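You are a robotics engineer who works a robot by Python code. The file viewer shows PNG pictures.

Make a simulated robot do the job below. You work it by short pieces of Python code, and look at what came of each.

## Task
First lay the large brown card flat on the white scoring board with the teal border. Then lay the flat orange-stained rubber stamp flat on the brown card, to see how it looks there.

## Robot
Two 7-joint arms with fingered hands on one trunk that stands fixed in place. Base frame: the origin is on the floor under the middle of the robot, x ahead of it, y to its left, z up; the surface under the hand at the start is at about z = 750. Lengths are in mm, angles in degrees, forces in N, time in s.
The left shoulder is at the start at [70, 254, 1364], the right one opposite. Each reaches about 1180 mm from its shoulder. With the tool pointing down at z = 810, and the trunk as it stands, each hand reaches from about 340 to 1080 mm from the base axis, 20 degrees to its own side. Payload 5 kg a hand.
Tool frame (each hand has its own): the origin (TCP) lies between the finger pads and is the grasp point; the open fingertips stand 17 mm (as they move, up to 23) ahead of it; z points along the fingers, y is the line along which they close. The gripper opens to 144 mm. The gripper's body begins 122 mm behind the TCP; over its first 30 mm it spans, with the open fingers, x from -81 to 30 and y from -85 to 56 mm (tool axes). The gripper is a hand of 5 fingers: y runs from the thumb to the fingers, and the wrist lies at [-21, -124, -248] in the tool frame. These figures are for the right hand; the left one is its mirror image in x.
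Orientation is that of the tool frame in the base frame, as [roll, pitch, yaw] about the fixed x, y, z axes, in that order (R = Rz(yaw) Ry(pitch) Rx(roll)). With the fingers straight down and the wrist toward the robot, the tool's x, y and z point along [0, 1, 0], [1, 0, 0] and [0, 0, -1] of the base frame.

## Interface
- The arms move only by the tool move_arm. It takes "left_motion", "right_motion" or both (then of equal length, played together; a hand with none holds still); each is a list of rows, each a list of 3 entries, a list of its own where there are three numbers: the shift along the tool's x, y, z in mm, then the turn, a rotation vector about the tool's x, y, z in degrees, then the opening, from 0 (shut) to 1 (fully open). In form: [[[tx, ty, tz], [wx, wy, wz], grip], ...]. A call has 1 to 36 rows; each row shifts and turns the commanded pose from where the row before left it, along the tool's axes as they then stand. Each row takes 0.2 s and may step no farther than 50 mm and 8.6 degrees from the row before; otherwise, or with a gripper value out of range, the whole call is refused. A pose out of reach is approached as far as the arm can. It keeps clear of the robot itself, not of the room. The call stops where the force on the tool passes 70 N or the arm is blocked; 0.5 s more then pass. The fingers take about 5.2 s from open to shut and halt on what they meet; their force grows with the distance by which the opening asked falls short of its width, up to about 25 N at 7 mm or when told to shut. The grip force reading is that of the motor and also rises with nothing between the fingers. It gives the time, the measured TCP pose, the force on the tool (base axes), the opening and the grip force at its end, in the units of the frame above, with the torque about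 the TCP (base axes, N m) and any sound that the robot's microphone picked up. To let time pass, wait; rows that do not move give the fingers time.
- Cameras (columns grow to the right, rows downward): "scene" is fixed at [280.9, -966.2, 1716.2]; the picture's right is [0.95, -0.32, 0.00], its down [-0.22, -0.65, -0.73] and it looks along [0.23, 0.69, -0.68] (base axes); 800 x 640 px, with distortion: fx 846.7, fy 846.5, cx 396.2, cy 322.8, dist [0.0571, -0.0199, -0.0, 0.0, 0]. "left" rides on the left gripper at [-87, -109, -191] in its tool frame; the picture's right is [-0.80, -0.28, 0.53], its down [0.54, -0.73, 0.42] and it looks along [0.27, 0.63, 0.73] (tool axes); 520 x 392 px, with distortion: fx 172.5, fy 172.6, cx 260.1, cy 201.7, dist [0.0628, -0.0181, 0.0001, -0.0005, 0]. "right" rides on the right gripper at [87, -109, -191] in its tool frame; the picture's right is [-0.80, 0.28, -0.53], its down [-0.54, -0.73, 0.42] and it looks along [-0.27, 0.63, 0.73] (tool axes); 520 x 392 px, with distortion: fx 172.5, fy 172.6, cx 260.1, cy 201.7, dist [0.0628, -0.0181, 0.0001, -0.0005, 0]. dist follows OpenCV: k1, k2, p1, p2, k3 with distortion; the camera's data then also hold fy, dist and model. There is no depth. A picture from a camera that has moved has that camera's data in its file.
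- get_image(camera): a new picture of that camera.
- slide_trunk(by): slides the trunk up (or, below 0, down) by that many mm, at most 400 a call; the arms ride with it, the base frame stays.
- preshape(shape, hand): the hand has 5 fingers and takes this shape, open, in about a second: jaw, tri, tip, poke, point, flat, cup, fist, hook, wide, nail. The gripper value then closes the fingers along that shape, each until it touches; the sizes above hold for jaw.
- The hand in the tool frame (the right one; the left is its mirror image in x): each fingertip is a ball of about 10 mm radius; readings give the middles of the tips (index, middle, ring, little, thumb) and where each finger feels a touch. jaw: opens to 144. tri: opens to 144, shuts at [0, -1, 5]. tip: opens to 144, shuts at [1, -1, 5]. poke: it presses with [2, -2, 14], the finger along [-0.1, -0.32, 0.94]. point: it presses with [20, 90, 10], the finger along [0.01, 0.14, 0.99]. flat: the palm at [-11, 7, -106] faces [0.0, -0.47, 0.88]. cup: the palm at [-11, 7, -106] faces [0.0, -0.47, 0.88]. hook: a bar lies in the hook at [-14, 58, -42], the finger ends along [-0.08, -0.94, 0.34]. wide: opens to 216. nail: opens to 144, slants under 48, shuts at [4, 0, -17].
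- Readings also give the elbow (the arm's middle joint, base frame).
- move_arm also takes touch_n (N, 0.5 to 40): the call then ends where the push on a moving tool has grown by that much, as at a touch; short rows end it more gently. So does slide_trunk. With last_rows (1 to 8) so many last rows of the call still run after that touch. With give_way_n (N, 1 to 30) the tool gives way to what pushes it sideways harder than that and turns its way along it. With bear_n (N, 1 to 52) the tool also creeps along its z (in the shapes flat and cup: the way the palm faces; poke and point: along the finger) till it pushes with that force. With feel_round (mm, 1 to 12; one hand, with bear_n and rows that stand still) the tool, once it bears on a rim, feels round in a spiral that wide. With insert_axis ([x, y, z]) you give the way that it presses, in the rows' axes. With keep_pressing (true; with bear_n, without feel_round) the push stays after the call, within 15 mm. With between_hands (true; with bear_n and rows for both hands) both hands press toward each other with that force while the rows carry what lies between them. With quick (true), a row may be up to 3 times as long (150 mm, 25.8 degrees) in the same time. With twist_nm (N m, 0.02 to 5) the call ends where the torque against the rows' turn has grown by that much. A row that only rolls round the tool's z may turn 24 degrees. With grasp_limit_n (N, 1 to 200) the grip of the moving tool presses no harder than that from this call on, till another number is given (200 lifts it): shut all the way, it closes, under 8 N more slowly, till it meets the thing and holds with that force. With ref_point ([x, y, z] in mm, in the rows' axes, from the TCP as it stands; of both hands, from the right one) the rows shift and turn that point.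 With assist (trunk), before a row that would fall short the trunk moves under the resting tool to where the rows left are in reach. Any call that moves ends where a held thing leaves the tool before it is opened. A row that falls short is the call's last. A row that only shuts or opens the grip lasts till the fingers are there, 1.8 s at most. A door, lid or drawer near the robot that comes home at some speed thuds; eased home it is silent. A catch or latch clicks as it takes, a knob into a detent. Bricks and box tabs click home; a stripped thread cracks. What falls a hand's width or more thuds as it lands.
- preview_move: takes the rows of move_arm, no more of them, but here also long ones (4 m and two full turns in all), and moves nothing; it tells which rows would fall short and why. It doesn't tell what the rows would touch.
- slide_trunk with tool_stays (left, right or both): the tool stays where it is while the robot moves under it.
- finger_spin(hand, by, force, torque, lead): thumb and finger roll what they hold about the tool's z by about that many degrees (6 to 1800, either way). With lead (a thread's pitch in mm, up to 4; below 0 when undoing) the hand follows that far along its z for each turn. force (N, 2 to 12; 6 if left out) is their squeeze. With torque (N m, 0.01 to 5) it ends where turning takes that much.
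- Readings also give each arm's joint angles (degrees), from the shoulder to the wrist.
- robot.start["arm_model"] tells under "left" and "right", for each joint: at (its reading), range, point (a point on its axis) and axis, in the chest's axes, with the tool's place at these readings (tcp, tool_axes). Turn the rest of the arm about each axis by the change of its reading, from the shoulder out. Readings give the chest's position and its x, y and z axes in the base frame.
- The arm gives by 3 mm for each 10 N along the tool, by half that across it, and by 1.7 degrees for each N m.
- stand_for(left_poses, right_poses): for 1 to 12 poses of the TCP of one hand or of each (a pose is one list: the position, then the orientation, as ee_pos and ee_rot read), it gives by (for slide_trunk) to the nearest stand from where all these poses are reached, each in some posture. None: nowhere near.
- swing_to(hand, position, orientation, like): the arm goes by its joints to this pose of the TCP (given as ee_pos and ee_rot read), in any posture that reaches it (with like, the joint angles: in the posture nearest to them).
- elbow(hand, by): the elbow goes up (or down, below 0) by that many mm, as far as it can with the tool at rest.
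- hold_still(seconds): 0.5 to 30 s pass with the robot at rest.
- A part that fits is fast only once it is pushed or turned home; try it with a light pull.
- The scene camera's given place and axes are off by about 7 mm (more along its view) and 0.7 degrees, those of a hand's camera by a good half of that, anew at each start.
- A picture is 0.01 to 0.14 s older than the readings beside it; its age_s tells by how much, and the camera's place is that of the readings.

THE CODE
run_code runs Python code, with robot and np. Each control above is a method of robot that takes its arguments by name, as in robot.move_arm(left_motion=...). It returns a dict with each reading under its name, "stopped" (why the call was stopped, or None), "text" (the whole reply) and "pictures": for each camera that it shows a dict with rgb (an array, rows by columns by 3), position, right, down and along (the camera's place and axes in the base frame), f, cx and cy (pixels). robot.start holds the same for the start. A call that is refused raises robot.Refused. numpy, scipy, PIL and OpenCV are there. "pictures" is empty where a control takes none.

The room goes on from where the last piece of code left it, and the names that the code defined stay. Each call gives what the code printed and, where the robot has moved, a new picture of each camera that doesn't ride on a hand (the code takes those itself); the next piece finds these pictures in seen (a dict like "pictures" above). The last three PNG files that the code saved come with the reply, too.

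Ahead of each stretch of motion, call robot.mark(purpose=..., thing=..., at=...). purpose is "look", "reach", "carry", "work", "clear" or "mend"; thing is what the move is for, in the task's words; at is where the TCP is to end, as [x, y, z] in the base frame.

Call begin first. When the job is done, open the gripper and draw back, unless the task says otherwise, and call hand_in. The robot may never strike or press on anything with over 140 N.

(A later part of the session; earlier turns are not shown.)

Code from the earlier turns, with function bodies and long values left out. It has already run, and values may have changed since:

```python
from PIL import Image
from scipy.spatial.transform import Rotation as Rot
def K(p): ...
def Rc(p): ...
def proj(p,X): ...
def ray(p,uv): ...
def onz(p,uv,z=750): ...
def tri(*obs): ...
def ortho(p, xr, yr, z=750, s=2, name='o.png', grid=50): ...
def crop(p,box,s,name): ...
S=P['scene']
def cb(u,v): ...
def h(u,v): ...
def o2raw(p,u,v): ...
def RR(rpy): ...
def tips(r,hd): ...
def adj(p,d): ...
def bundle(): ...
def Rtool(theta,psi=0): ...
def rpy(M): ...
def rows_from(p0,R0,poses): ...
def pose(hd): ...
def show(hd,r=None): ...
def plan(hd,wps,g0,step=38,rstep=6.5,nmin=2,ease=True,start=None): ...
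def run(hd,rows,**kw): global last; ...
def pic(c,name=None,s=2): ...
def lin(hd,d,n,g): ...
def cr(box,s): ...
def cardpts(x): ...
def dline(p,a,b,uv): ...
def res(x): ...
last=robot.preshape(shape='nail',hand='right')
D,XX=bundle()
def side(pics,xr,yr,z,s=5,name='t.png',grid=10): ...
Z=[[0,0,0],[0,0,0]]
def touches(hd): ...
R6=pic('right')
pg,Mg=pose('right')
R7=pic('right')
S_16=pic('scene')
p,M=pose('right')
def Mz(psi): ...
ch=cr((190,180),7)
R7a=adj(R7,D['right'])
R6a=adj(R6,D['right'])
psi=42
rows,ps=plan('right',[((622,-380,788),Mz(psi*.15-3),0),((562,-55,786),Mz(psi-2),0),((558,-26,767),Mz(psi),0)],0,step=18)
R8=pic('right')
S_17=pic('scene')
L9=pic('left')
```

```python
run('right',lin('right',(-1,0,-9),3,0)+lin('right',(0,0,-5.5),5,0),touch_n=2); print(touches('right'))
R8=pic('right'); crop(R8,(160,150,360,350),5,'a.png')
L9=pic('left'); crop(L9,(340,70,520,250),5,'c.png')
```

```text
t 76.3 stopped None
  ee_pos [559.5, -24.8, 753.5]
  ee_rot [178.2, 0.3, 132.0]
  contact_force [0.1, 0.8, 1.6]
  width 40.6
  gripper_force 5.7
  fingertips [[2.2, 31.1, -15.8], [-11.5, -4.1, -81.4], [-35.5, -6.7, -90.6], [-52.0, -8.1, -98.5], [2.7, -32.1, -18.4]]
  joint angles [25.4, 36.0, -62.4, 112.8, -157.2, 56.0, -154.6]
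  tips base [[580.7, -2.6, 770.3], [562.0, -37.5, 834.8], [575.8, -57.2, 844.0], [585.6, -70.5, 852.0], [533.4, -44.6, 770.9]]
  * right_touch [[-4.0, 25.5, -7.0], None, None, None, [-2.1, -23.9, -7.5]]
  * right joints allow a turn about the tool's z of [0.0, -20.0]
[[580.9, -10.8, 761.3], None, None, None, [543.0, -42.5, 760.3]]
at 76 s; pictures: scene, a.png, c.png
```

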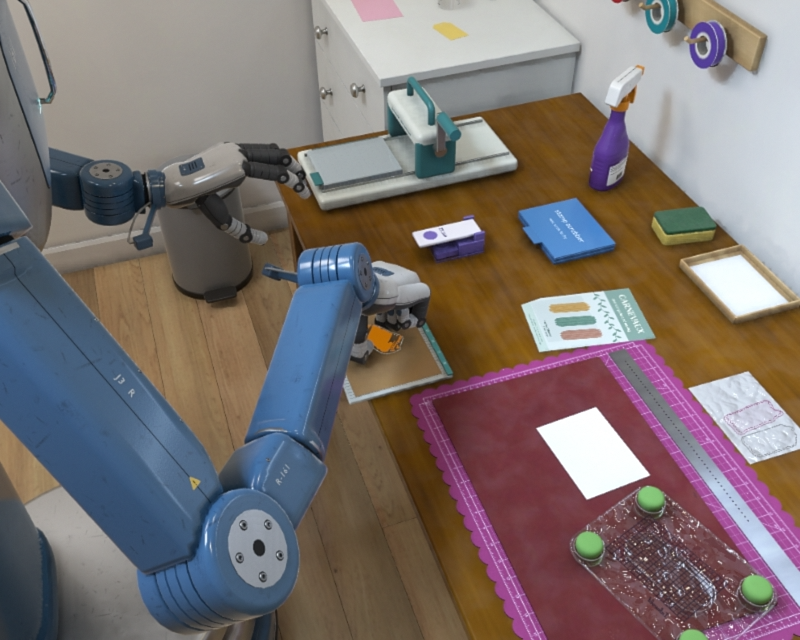

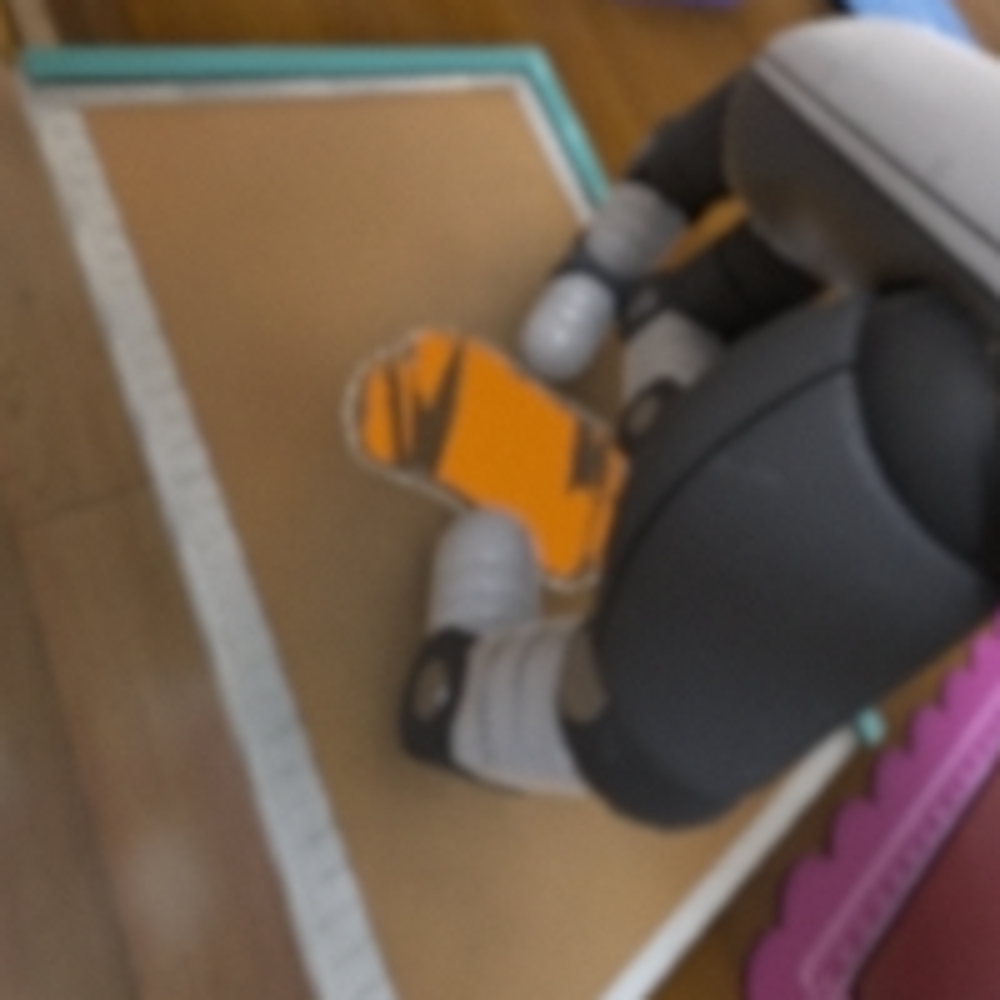

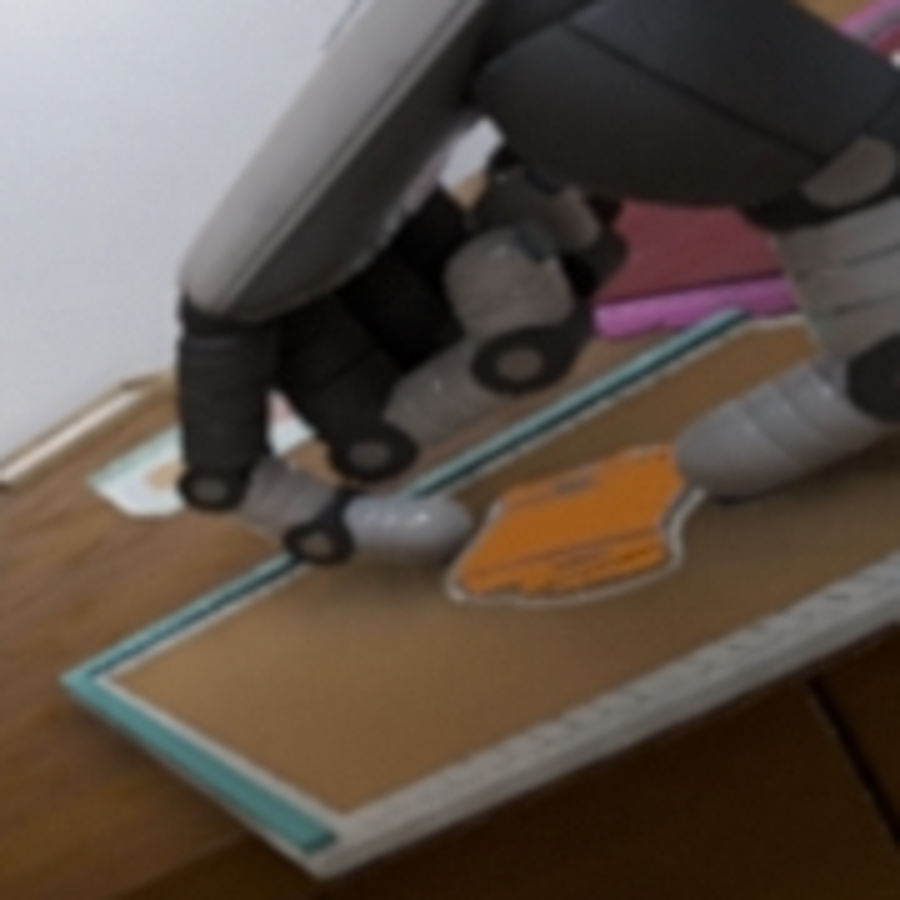

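```python
robot.mark(purpose='clear',thing='flat orange-stained rubber stamp',at=[620,-270,900])
g=51/144
run('right',[[[0,0,0.7],[0,0,0],0],Z+[g],Z+[g]]); print(touches('right'))
if last['right_width']>46:
    p,M=pose('right')
    rows,ps=plan('right',[(p+[0,0,30],M,g),((620,-270,900),Mz(25),0.8)],g,step=22)
    pv=robot.preview_move(right_motion=rows)['text']; print(pv)
    assert pv.startswith('every row')
    run('right',rows)
S_18=pic('scene'); ortho(adj(S_18,D['scene']),(440,700),(-200,160),z=758,s=3,name='a.png',grid=20)
L10=pic('left'); crop(L10,(340,90,520,260),5,'b.png')
Image.fromarray(((S_18['rgb'].astype(int)+S['rgb'])//2).astype(np.uint8)).resize((1200,960)).save('c.png')
```

```text
t 78.0 stopped None
  ee_pos [559.9, -25.3, 754.3]
  ee_rot [178.1, 0.3, 132.0]
  contact_force [-0.1, 1.7, 8.1]
  width 51.4
  gripper_force 0.1
  fingertips [[1.0, 37.0, -12.3], [-11.5, -4.1, -81.4], [-34.9, -7.3, -90.7], [-53.5, -7.3, -99.2], [1.6, -37.0, -14.5]]
  joint angles [25.5, 36.0, -62.4, 112.9, -157.1, 56.1, -154.6]
  tips base [[586.4, -0.0, 767.8], [562.3, -38.1, 835.6], [575.3, -57.8, 844.9], [587.5, -71.8, 853.5], [530.9, -49.1, 767.6]]
  * left_mean force [0.37, -0.07, -0.02]
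  * right_mean force [-0.26, 1.07, 8.64]
  * right_touch [[5.9, 33.3, -0.9], None, None, None, [-3.9, -29.8, -3.1]]
  * right joints allow a turn about the tool's z of [0.0, -20.0]
[[580.7, 1.3, 756.3], None, None, None, [540.3, -48.2, 756.4]]
every row is in reach
right fingertips at the last pose, as now bent (base frame): [[652.0, -253.0, 912.0], [618.0, -282.0, 980.0], [625.0, -304.0, 990.0], [631.0, -321.0, 998.0], [584.0, -284.0, 913.0]]
t 82.6 stopped None
  ee_pos [617.9, -268.9, 898.2]
  ee_rot [178.6, 0.5, 115.3]
  contact_force [-0.9, -0.5, 0.3]
  width 117.8
  gripper_force 0.1
  fingertips [[-0.1, 67.0, 6.0], [-12.3, -5.7, -66.3], [-35.3, -9.7, -77.7], [-51.7, -12.3, -87.8], [0.2, -69.4, 4.7]]
  joint angles [27.5, 61.5, -46.8, 122.5, -138.3, 56.5, -149.9]
  tips base [[678.6, -240.3, 893.8], [616.3, -282.6, 964.4], [622.2, -305.2, 975.9], [626.6, -321.1, 986.1], [555.2, -298.4, 891.8]]
  * right joints allow a turn about the tool's z of [80.0, -10.0]
at 83 s; pictures: scene, a.png, b.png, c.png
```

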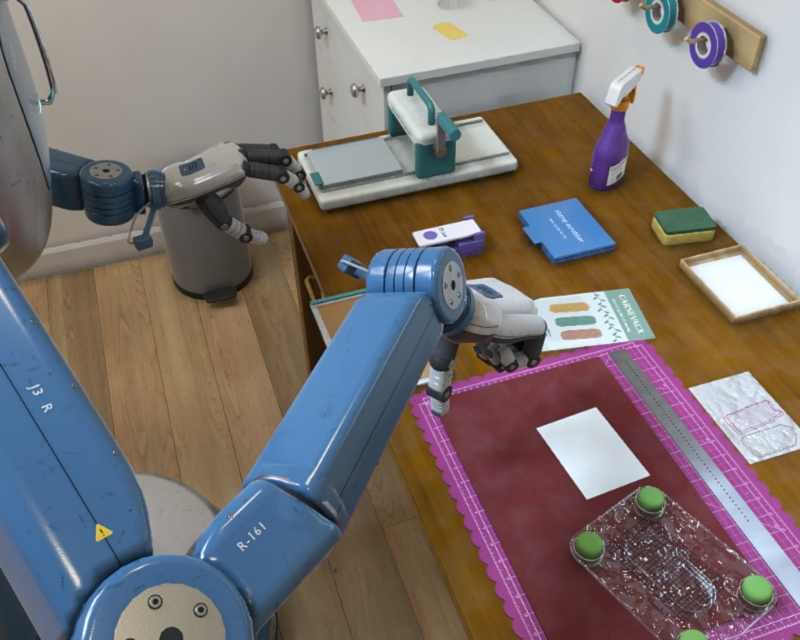

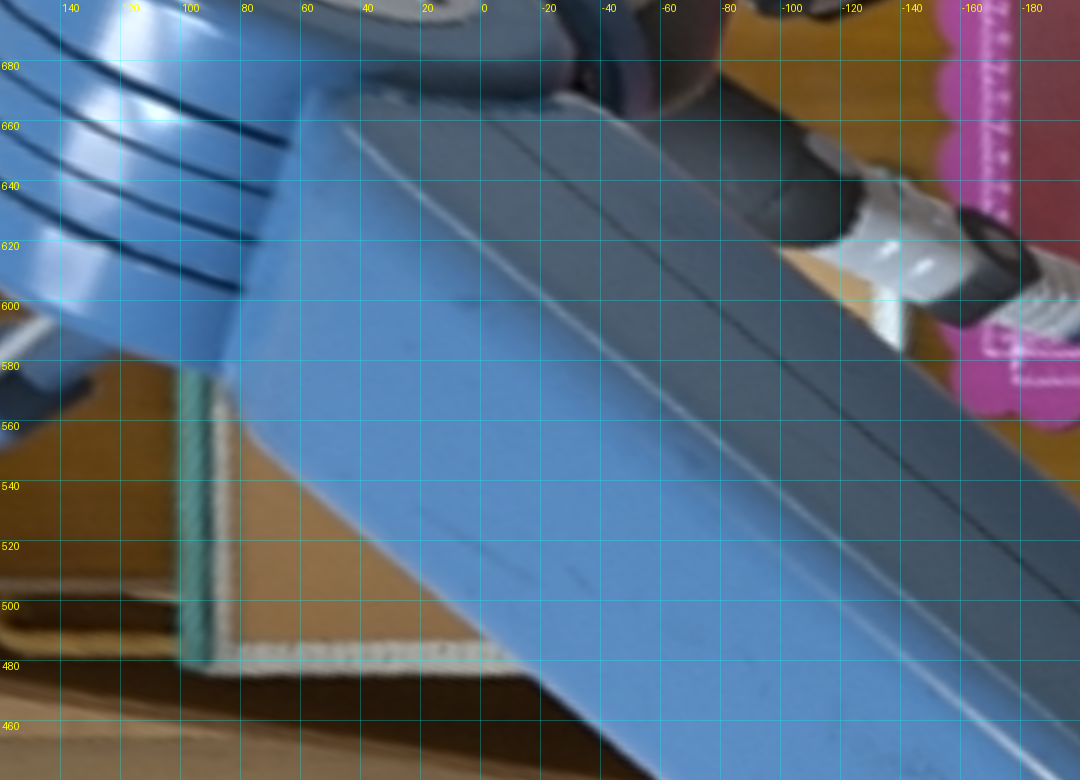

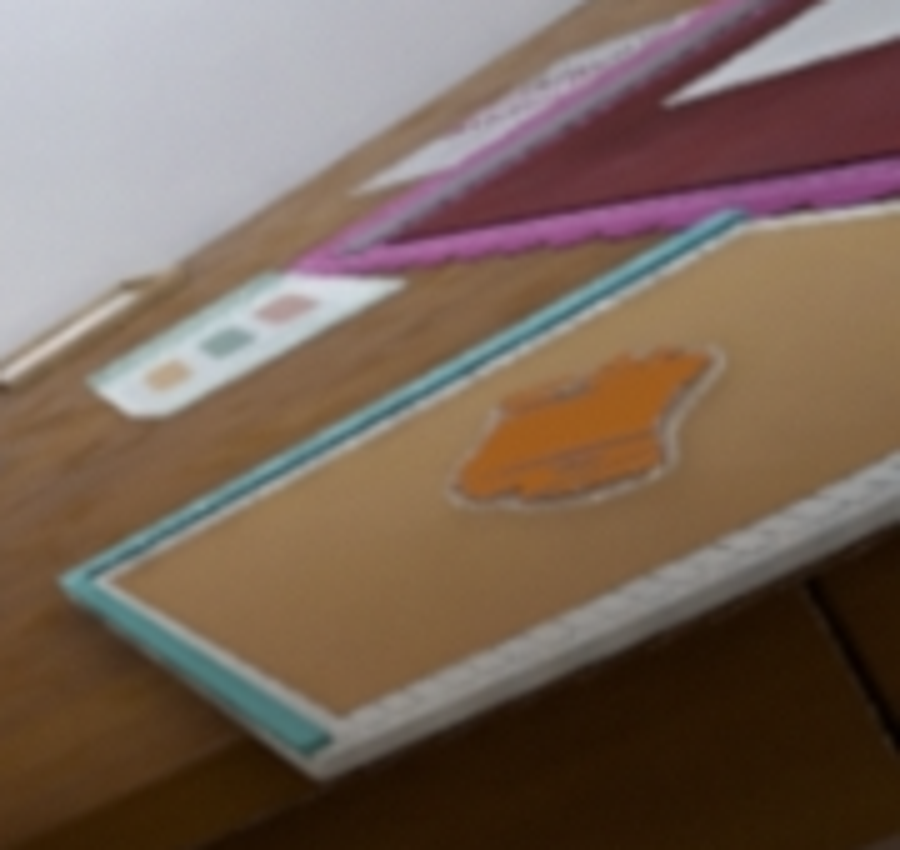

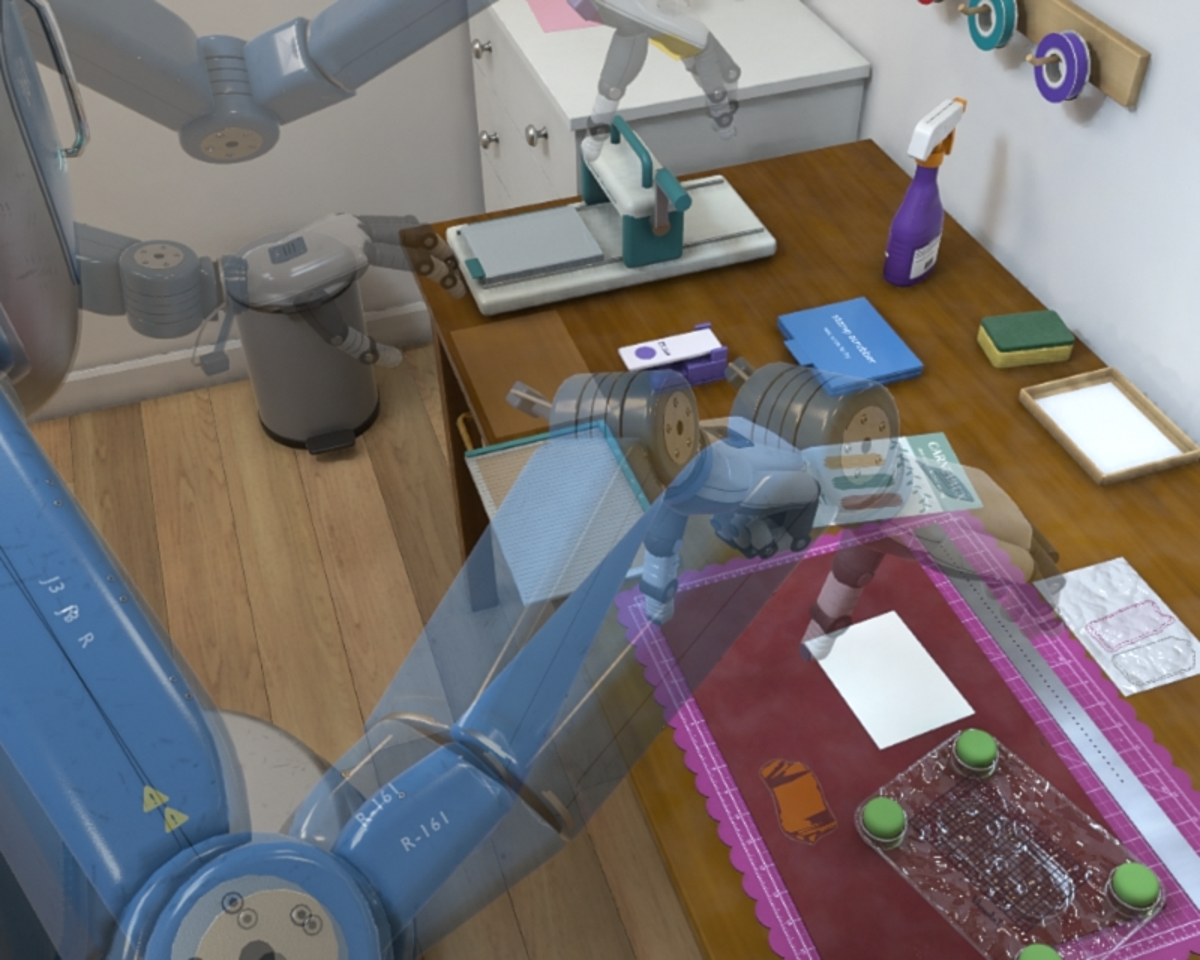

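```python
R10=pic('right','a.png')
side([adj(L10,D['left']),adj(R10,D['right'])],(450,680),(-170,130),758,s=2.5,grid=20)
```

```text
at 83 s; pictures: a.png, t.png
```

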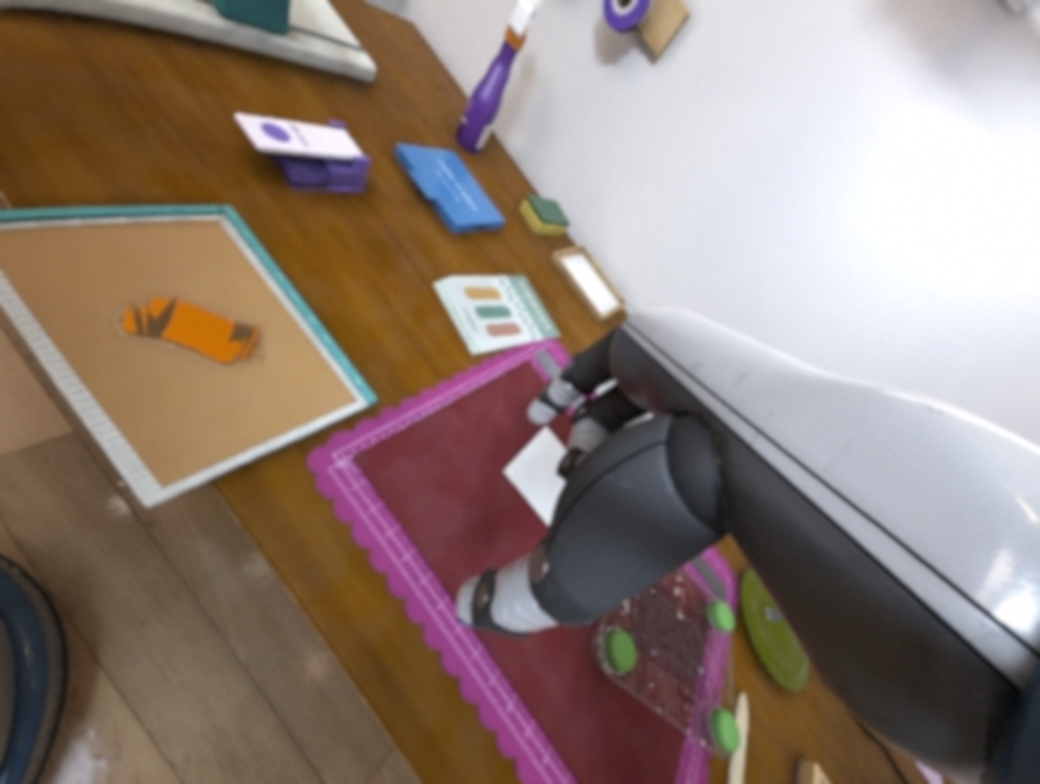

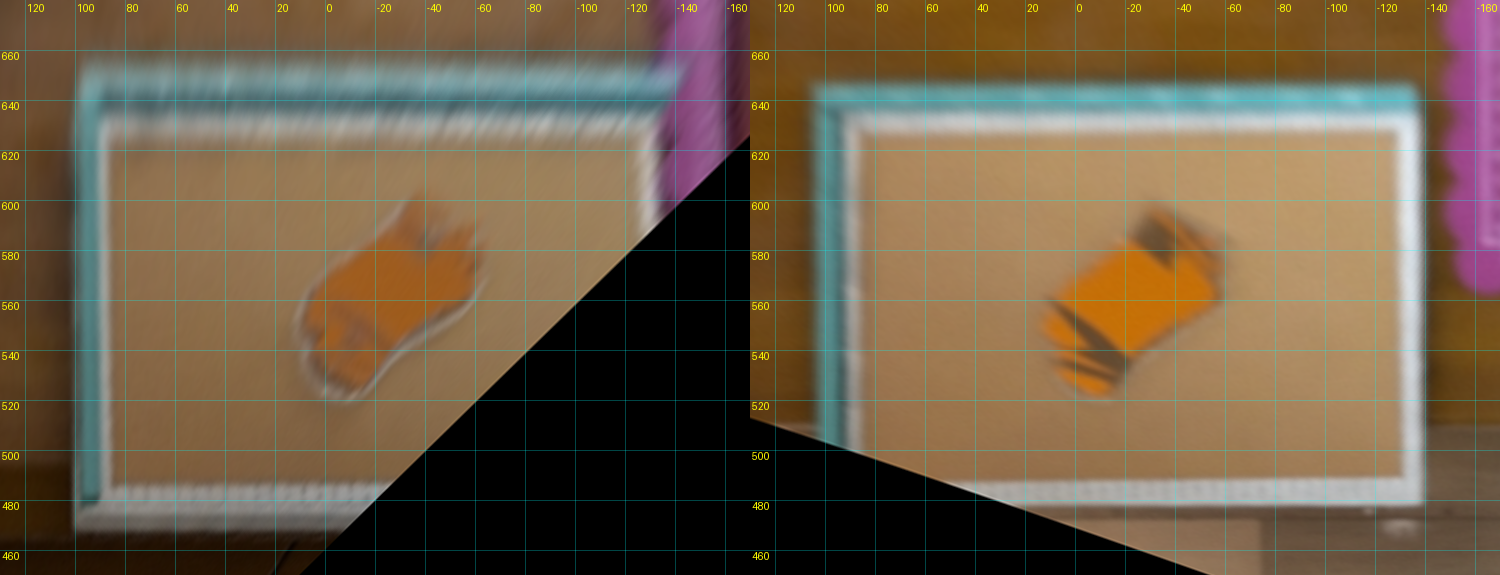

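Request:
hand_in()

```text
Handed in.
```

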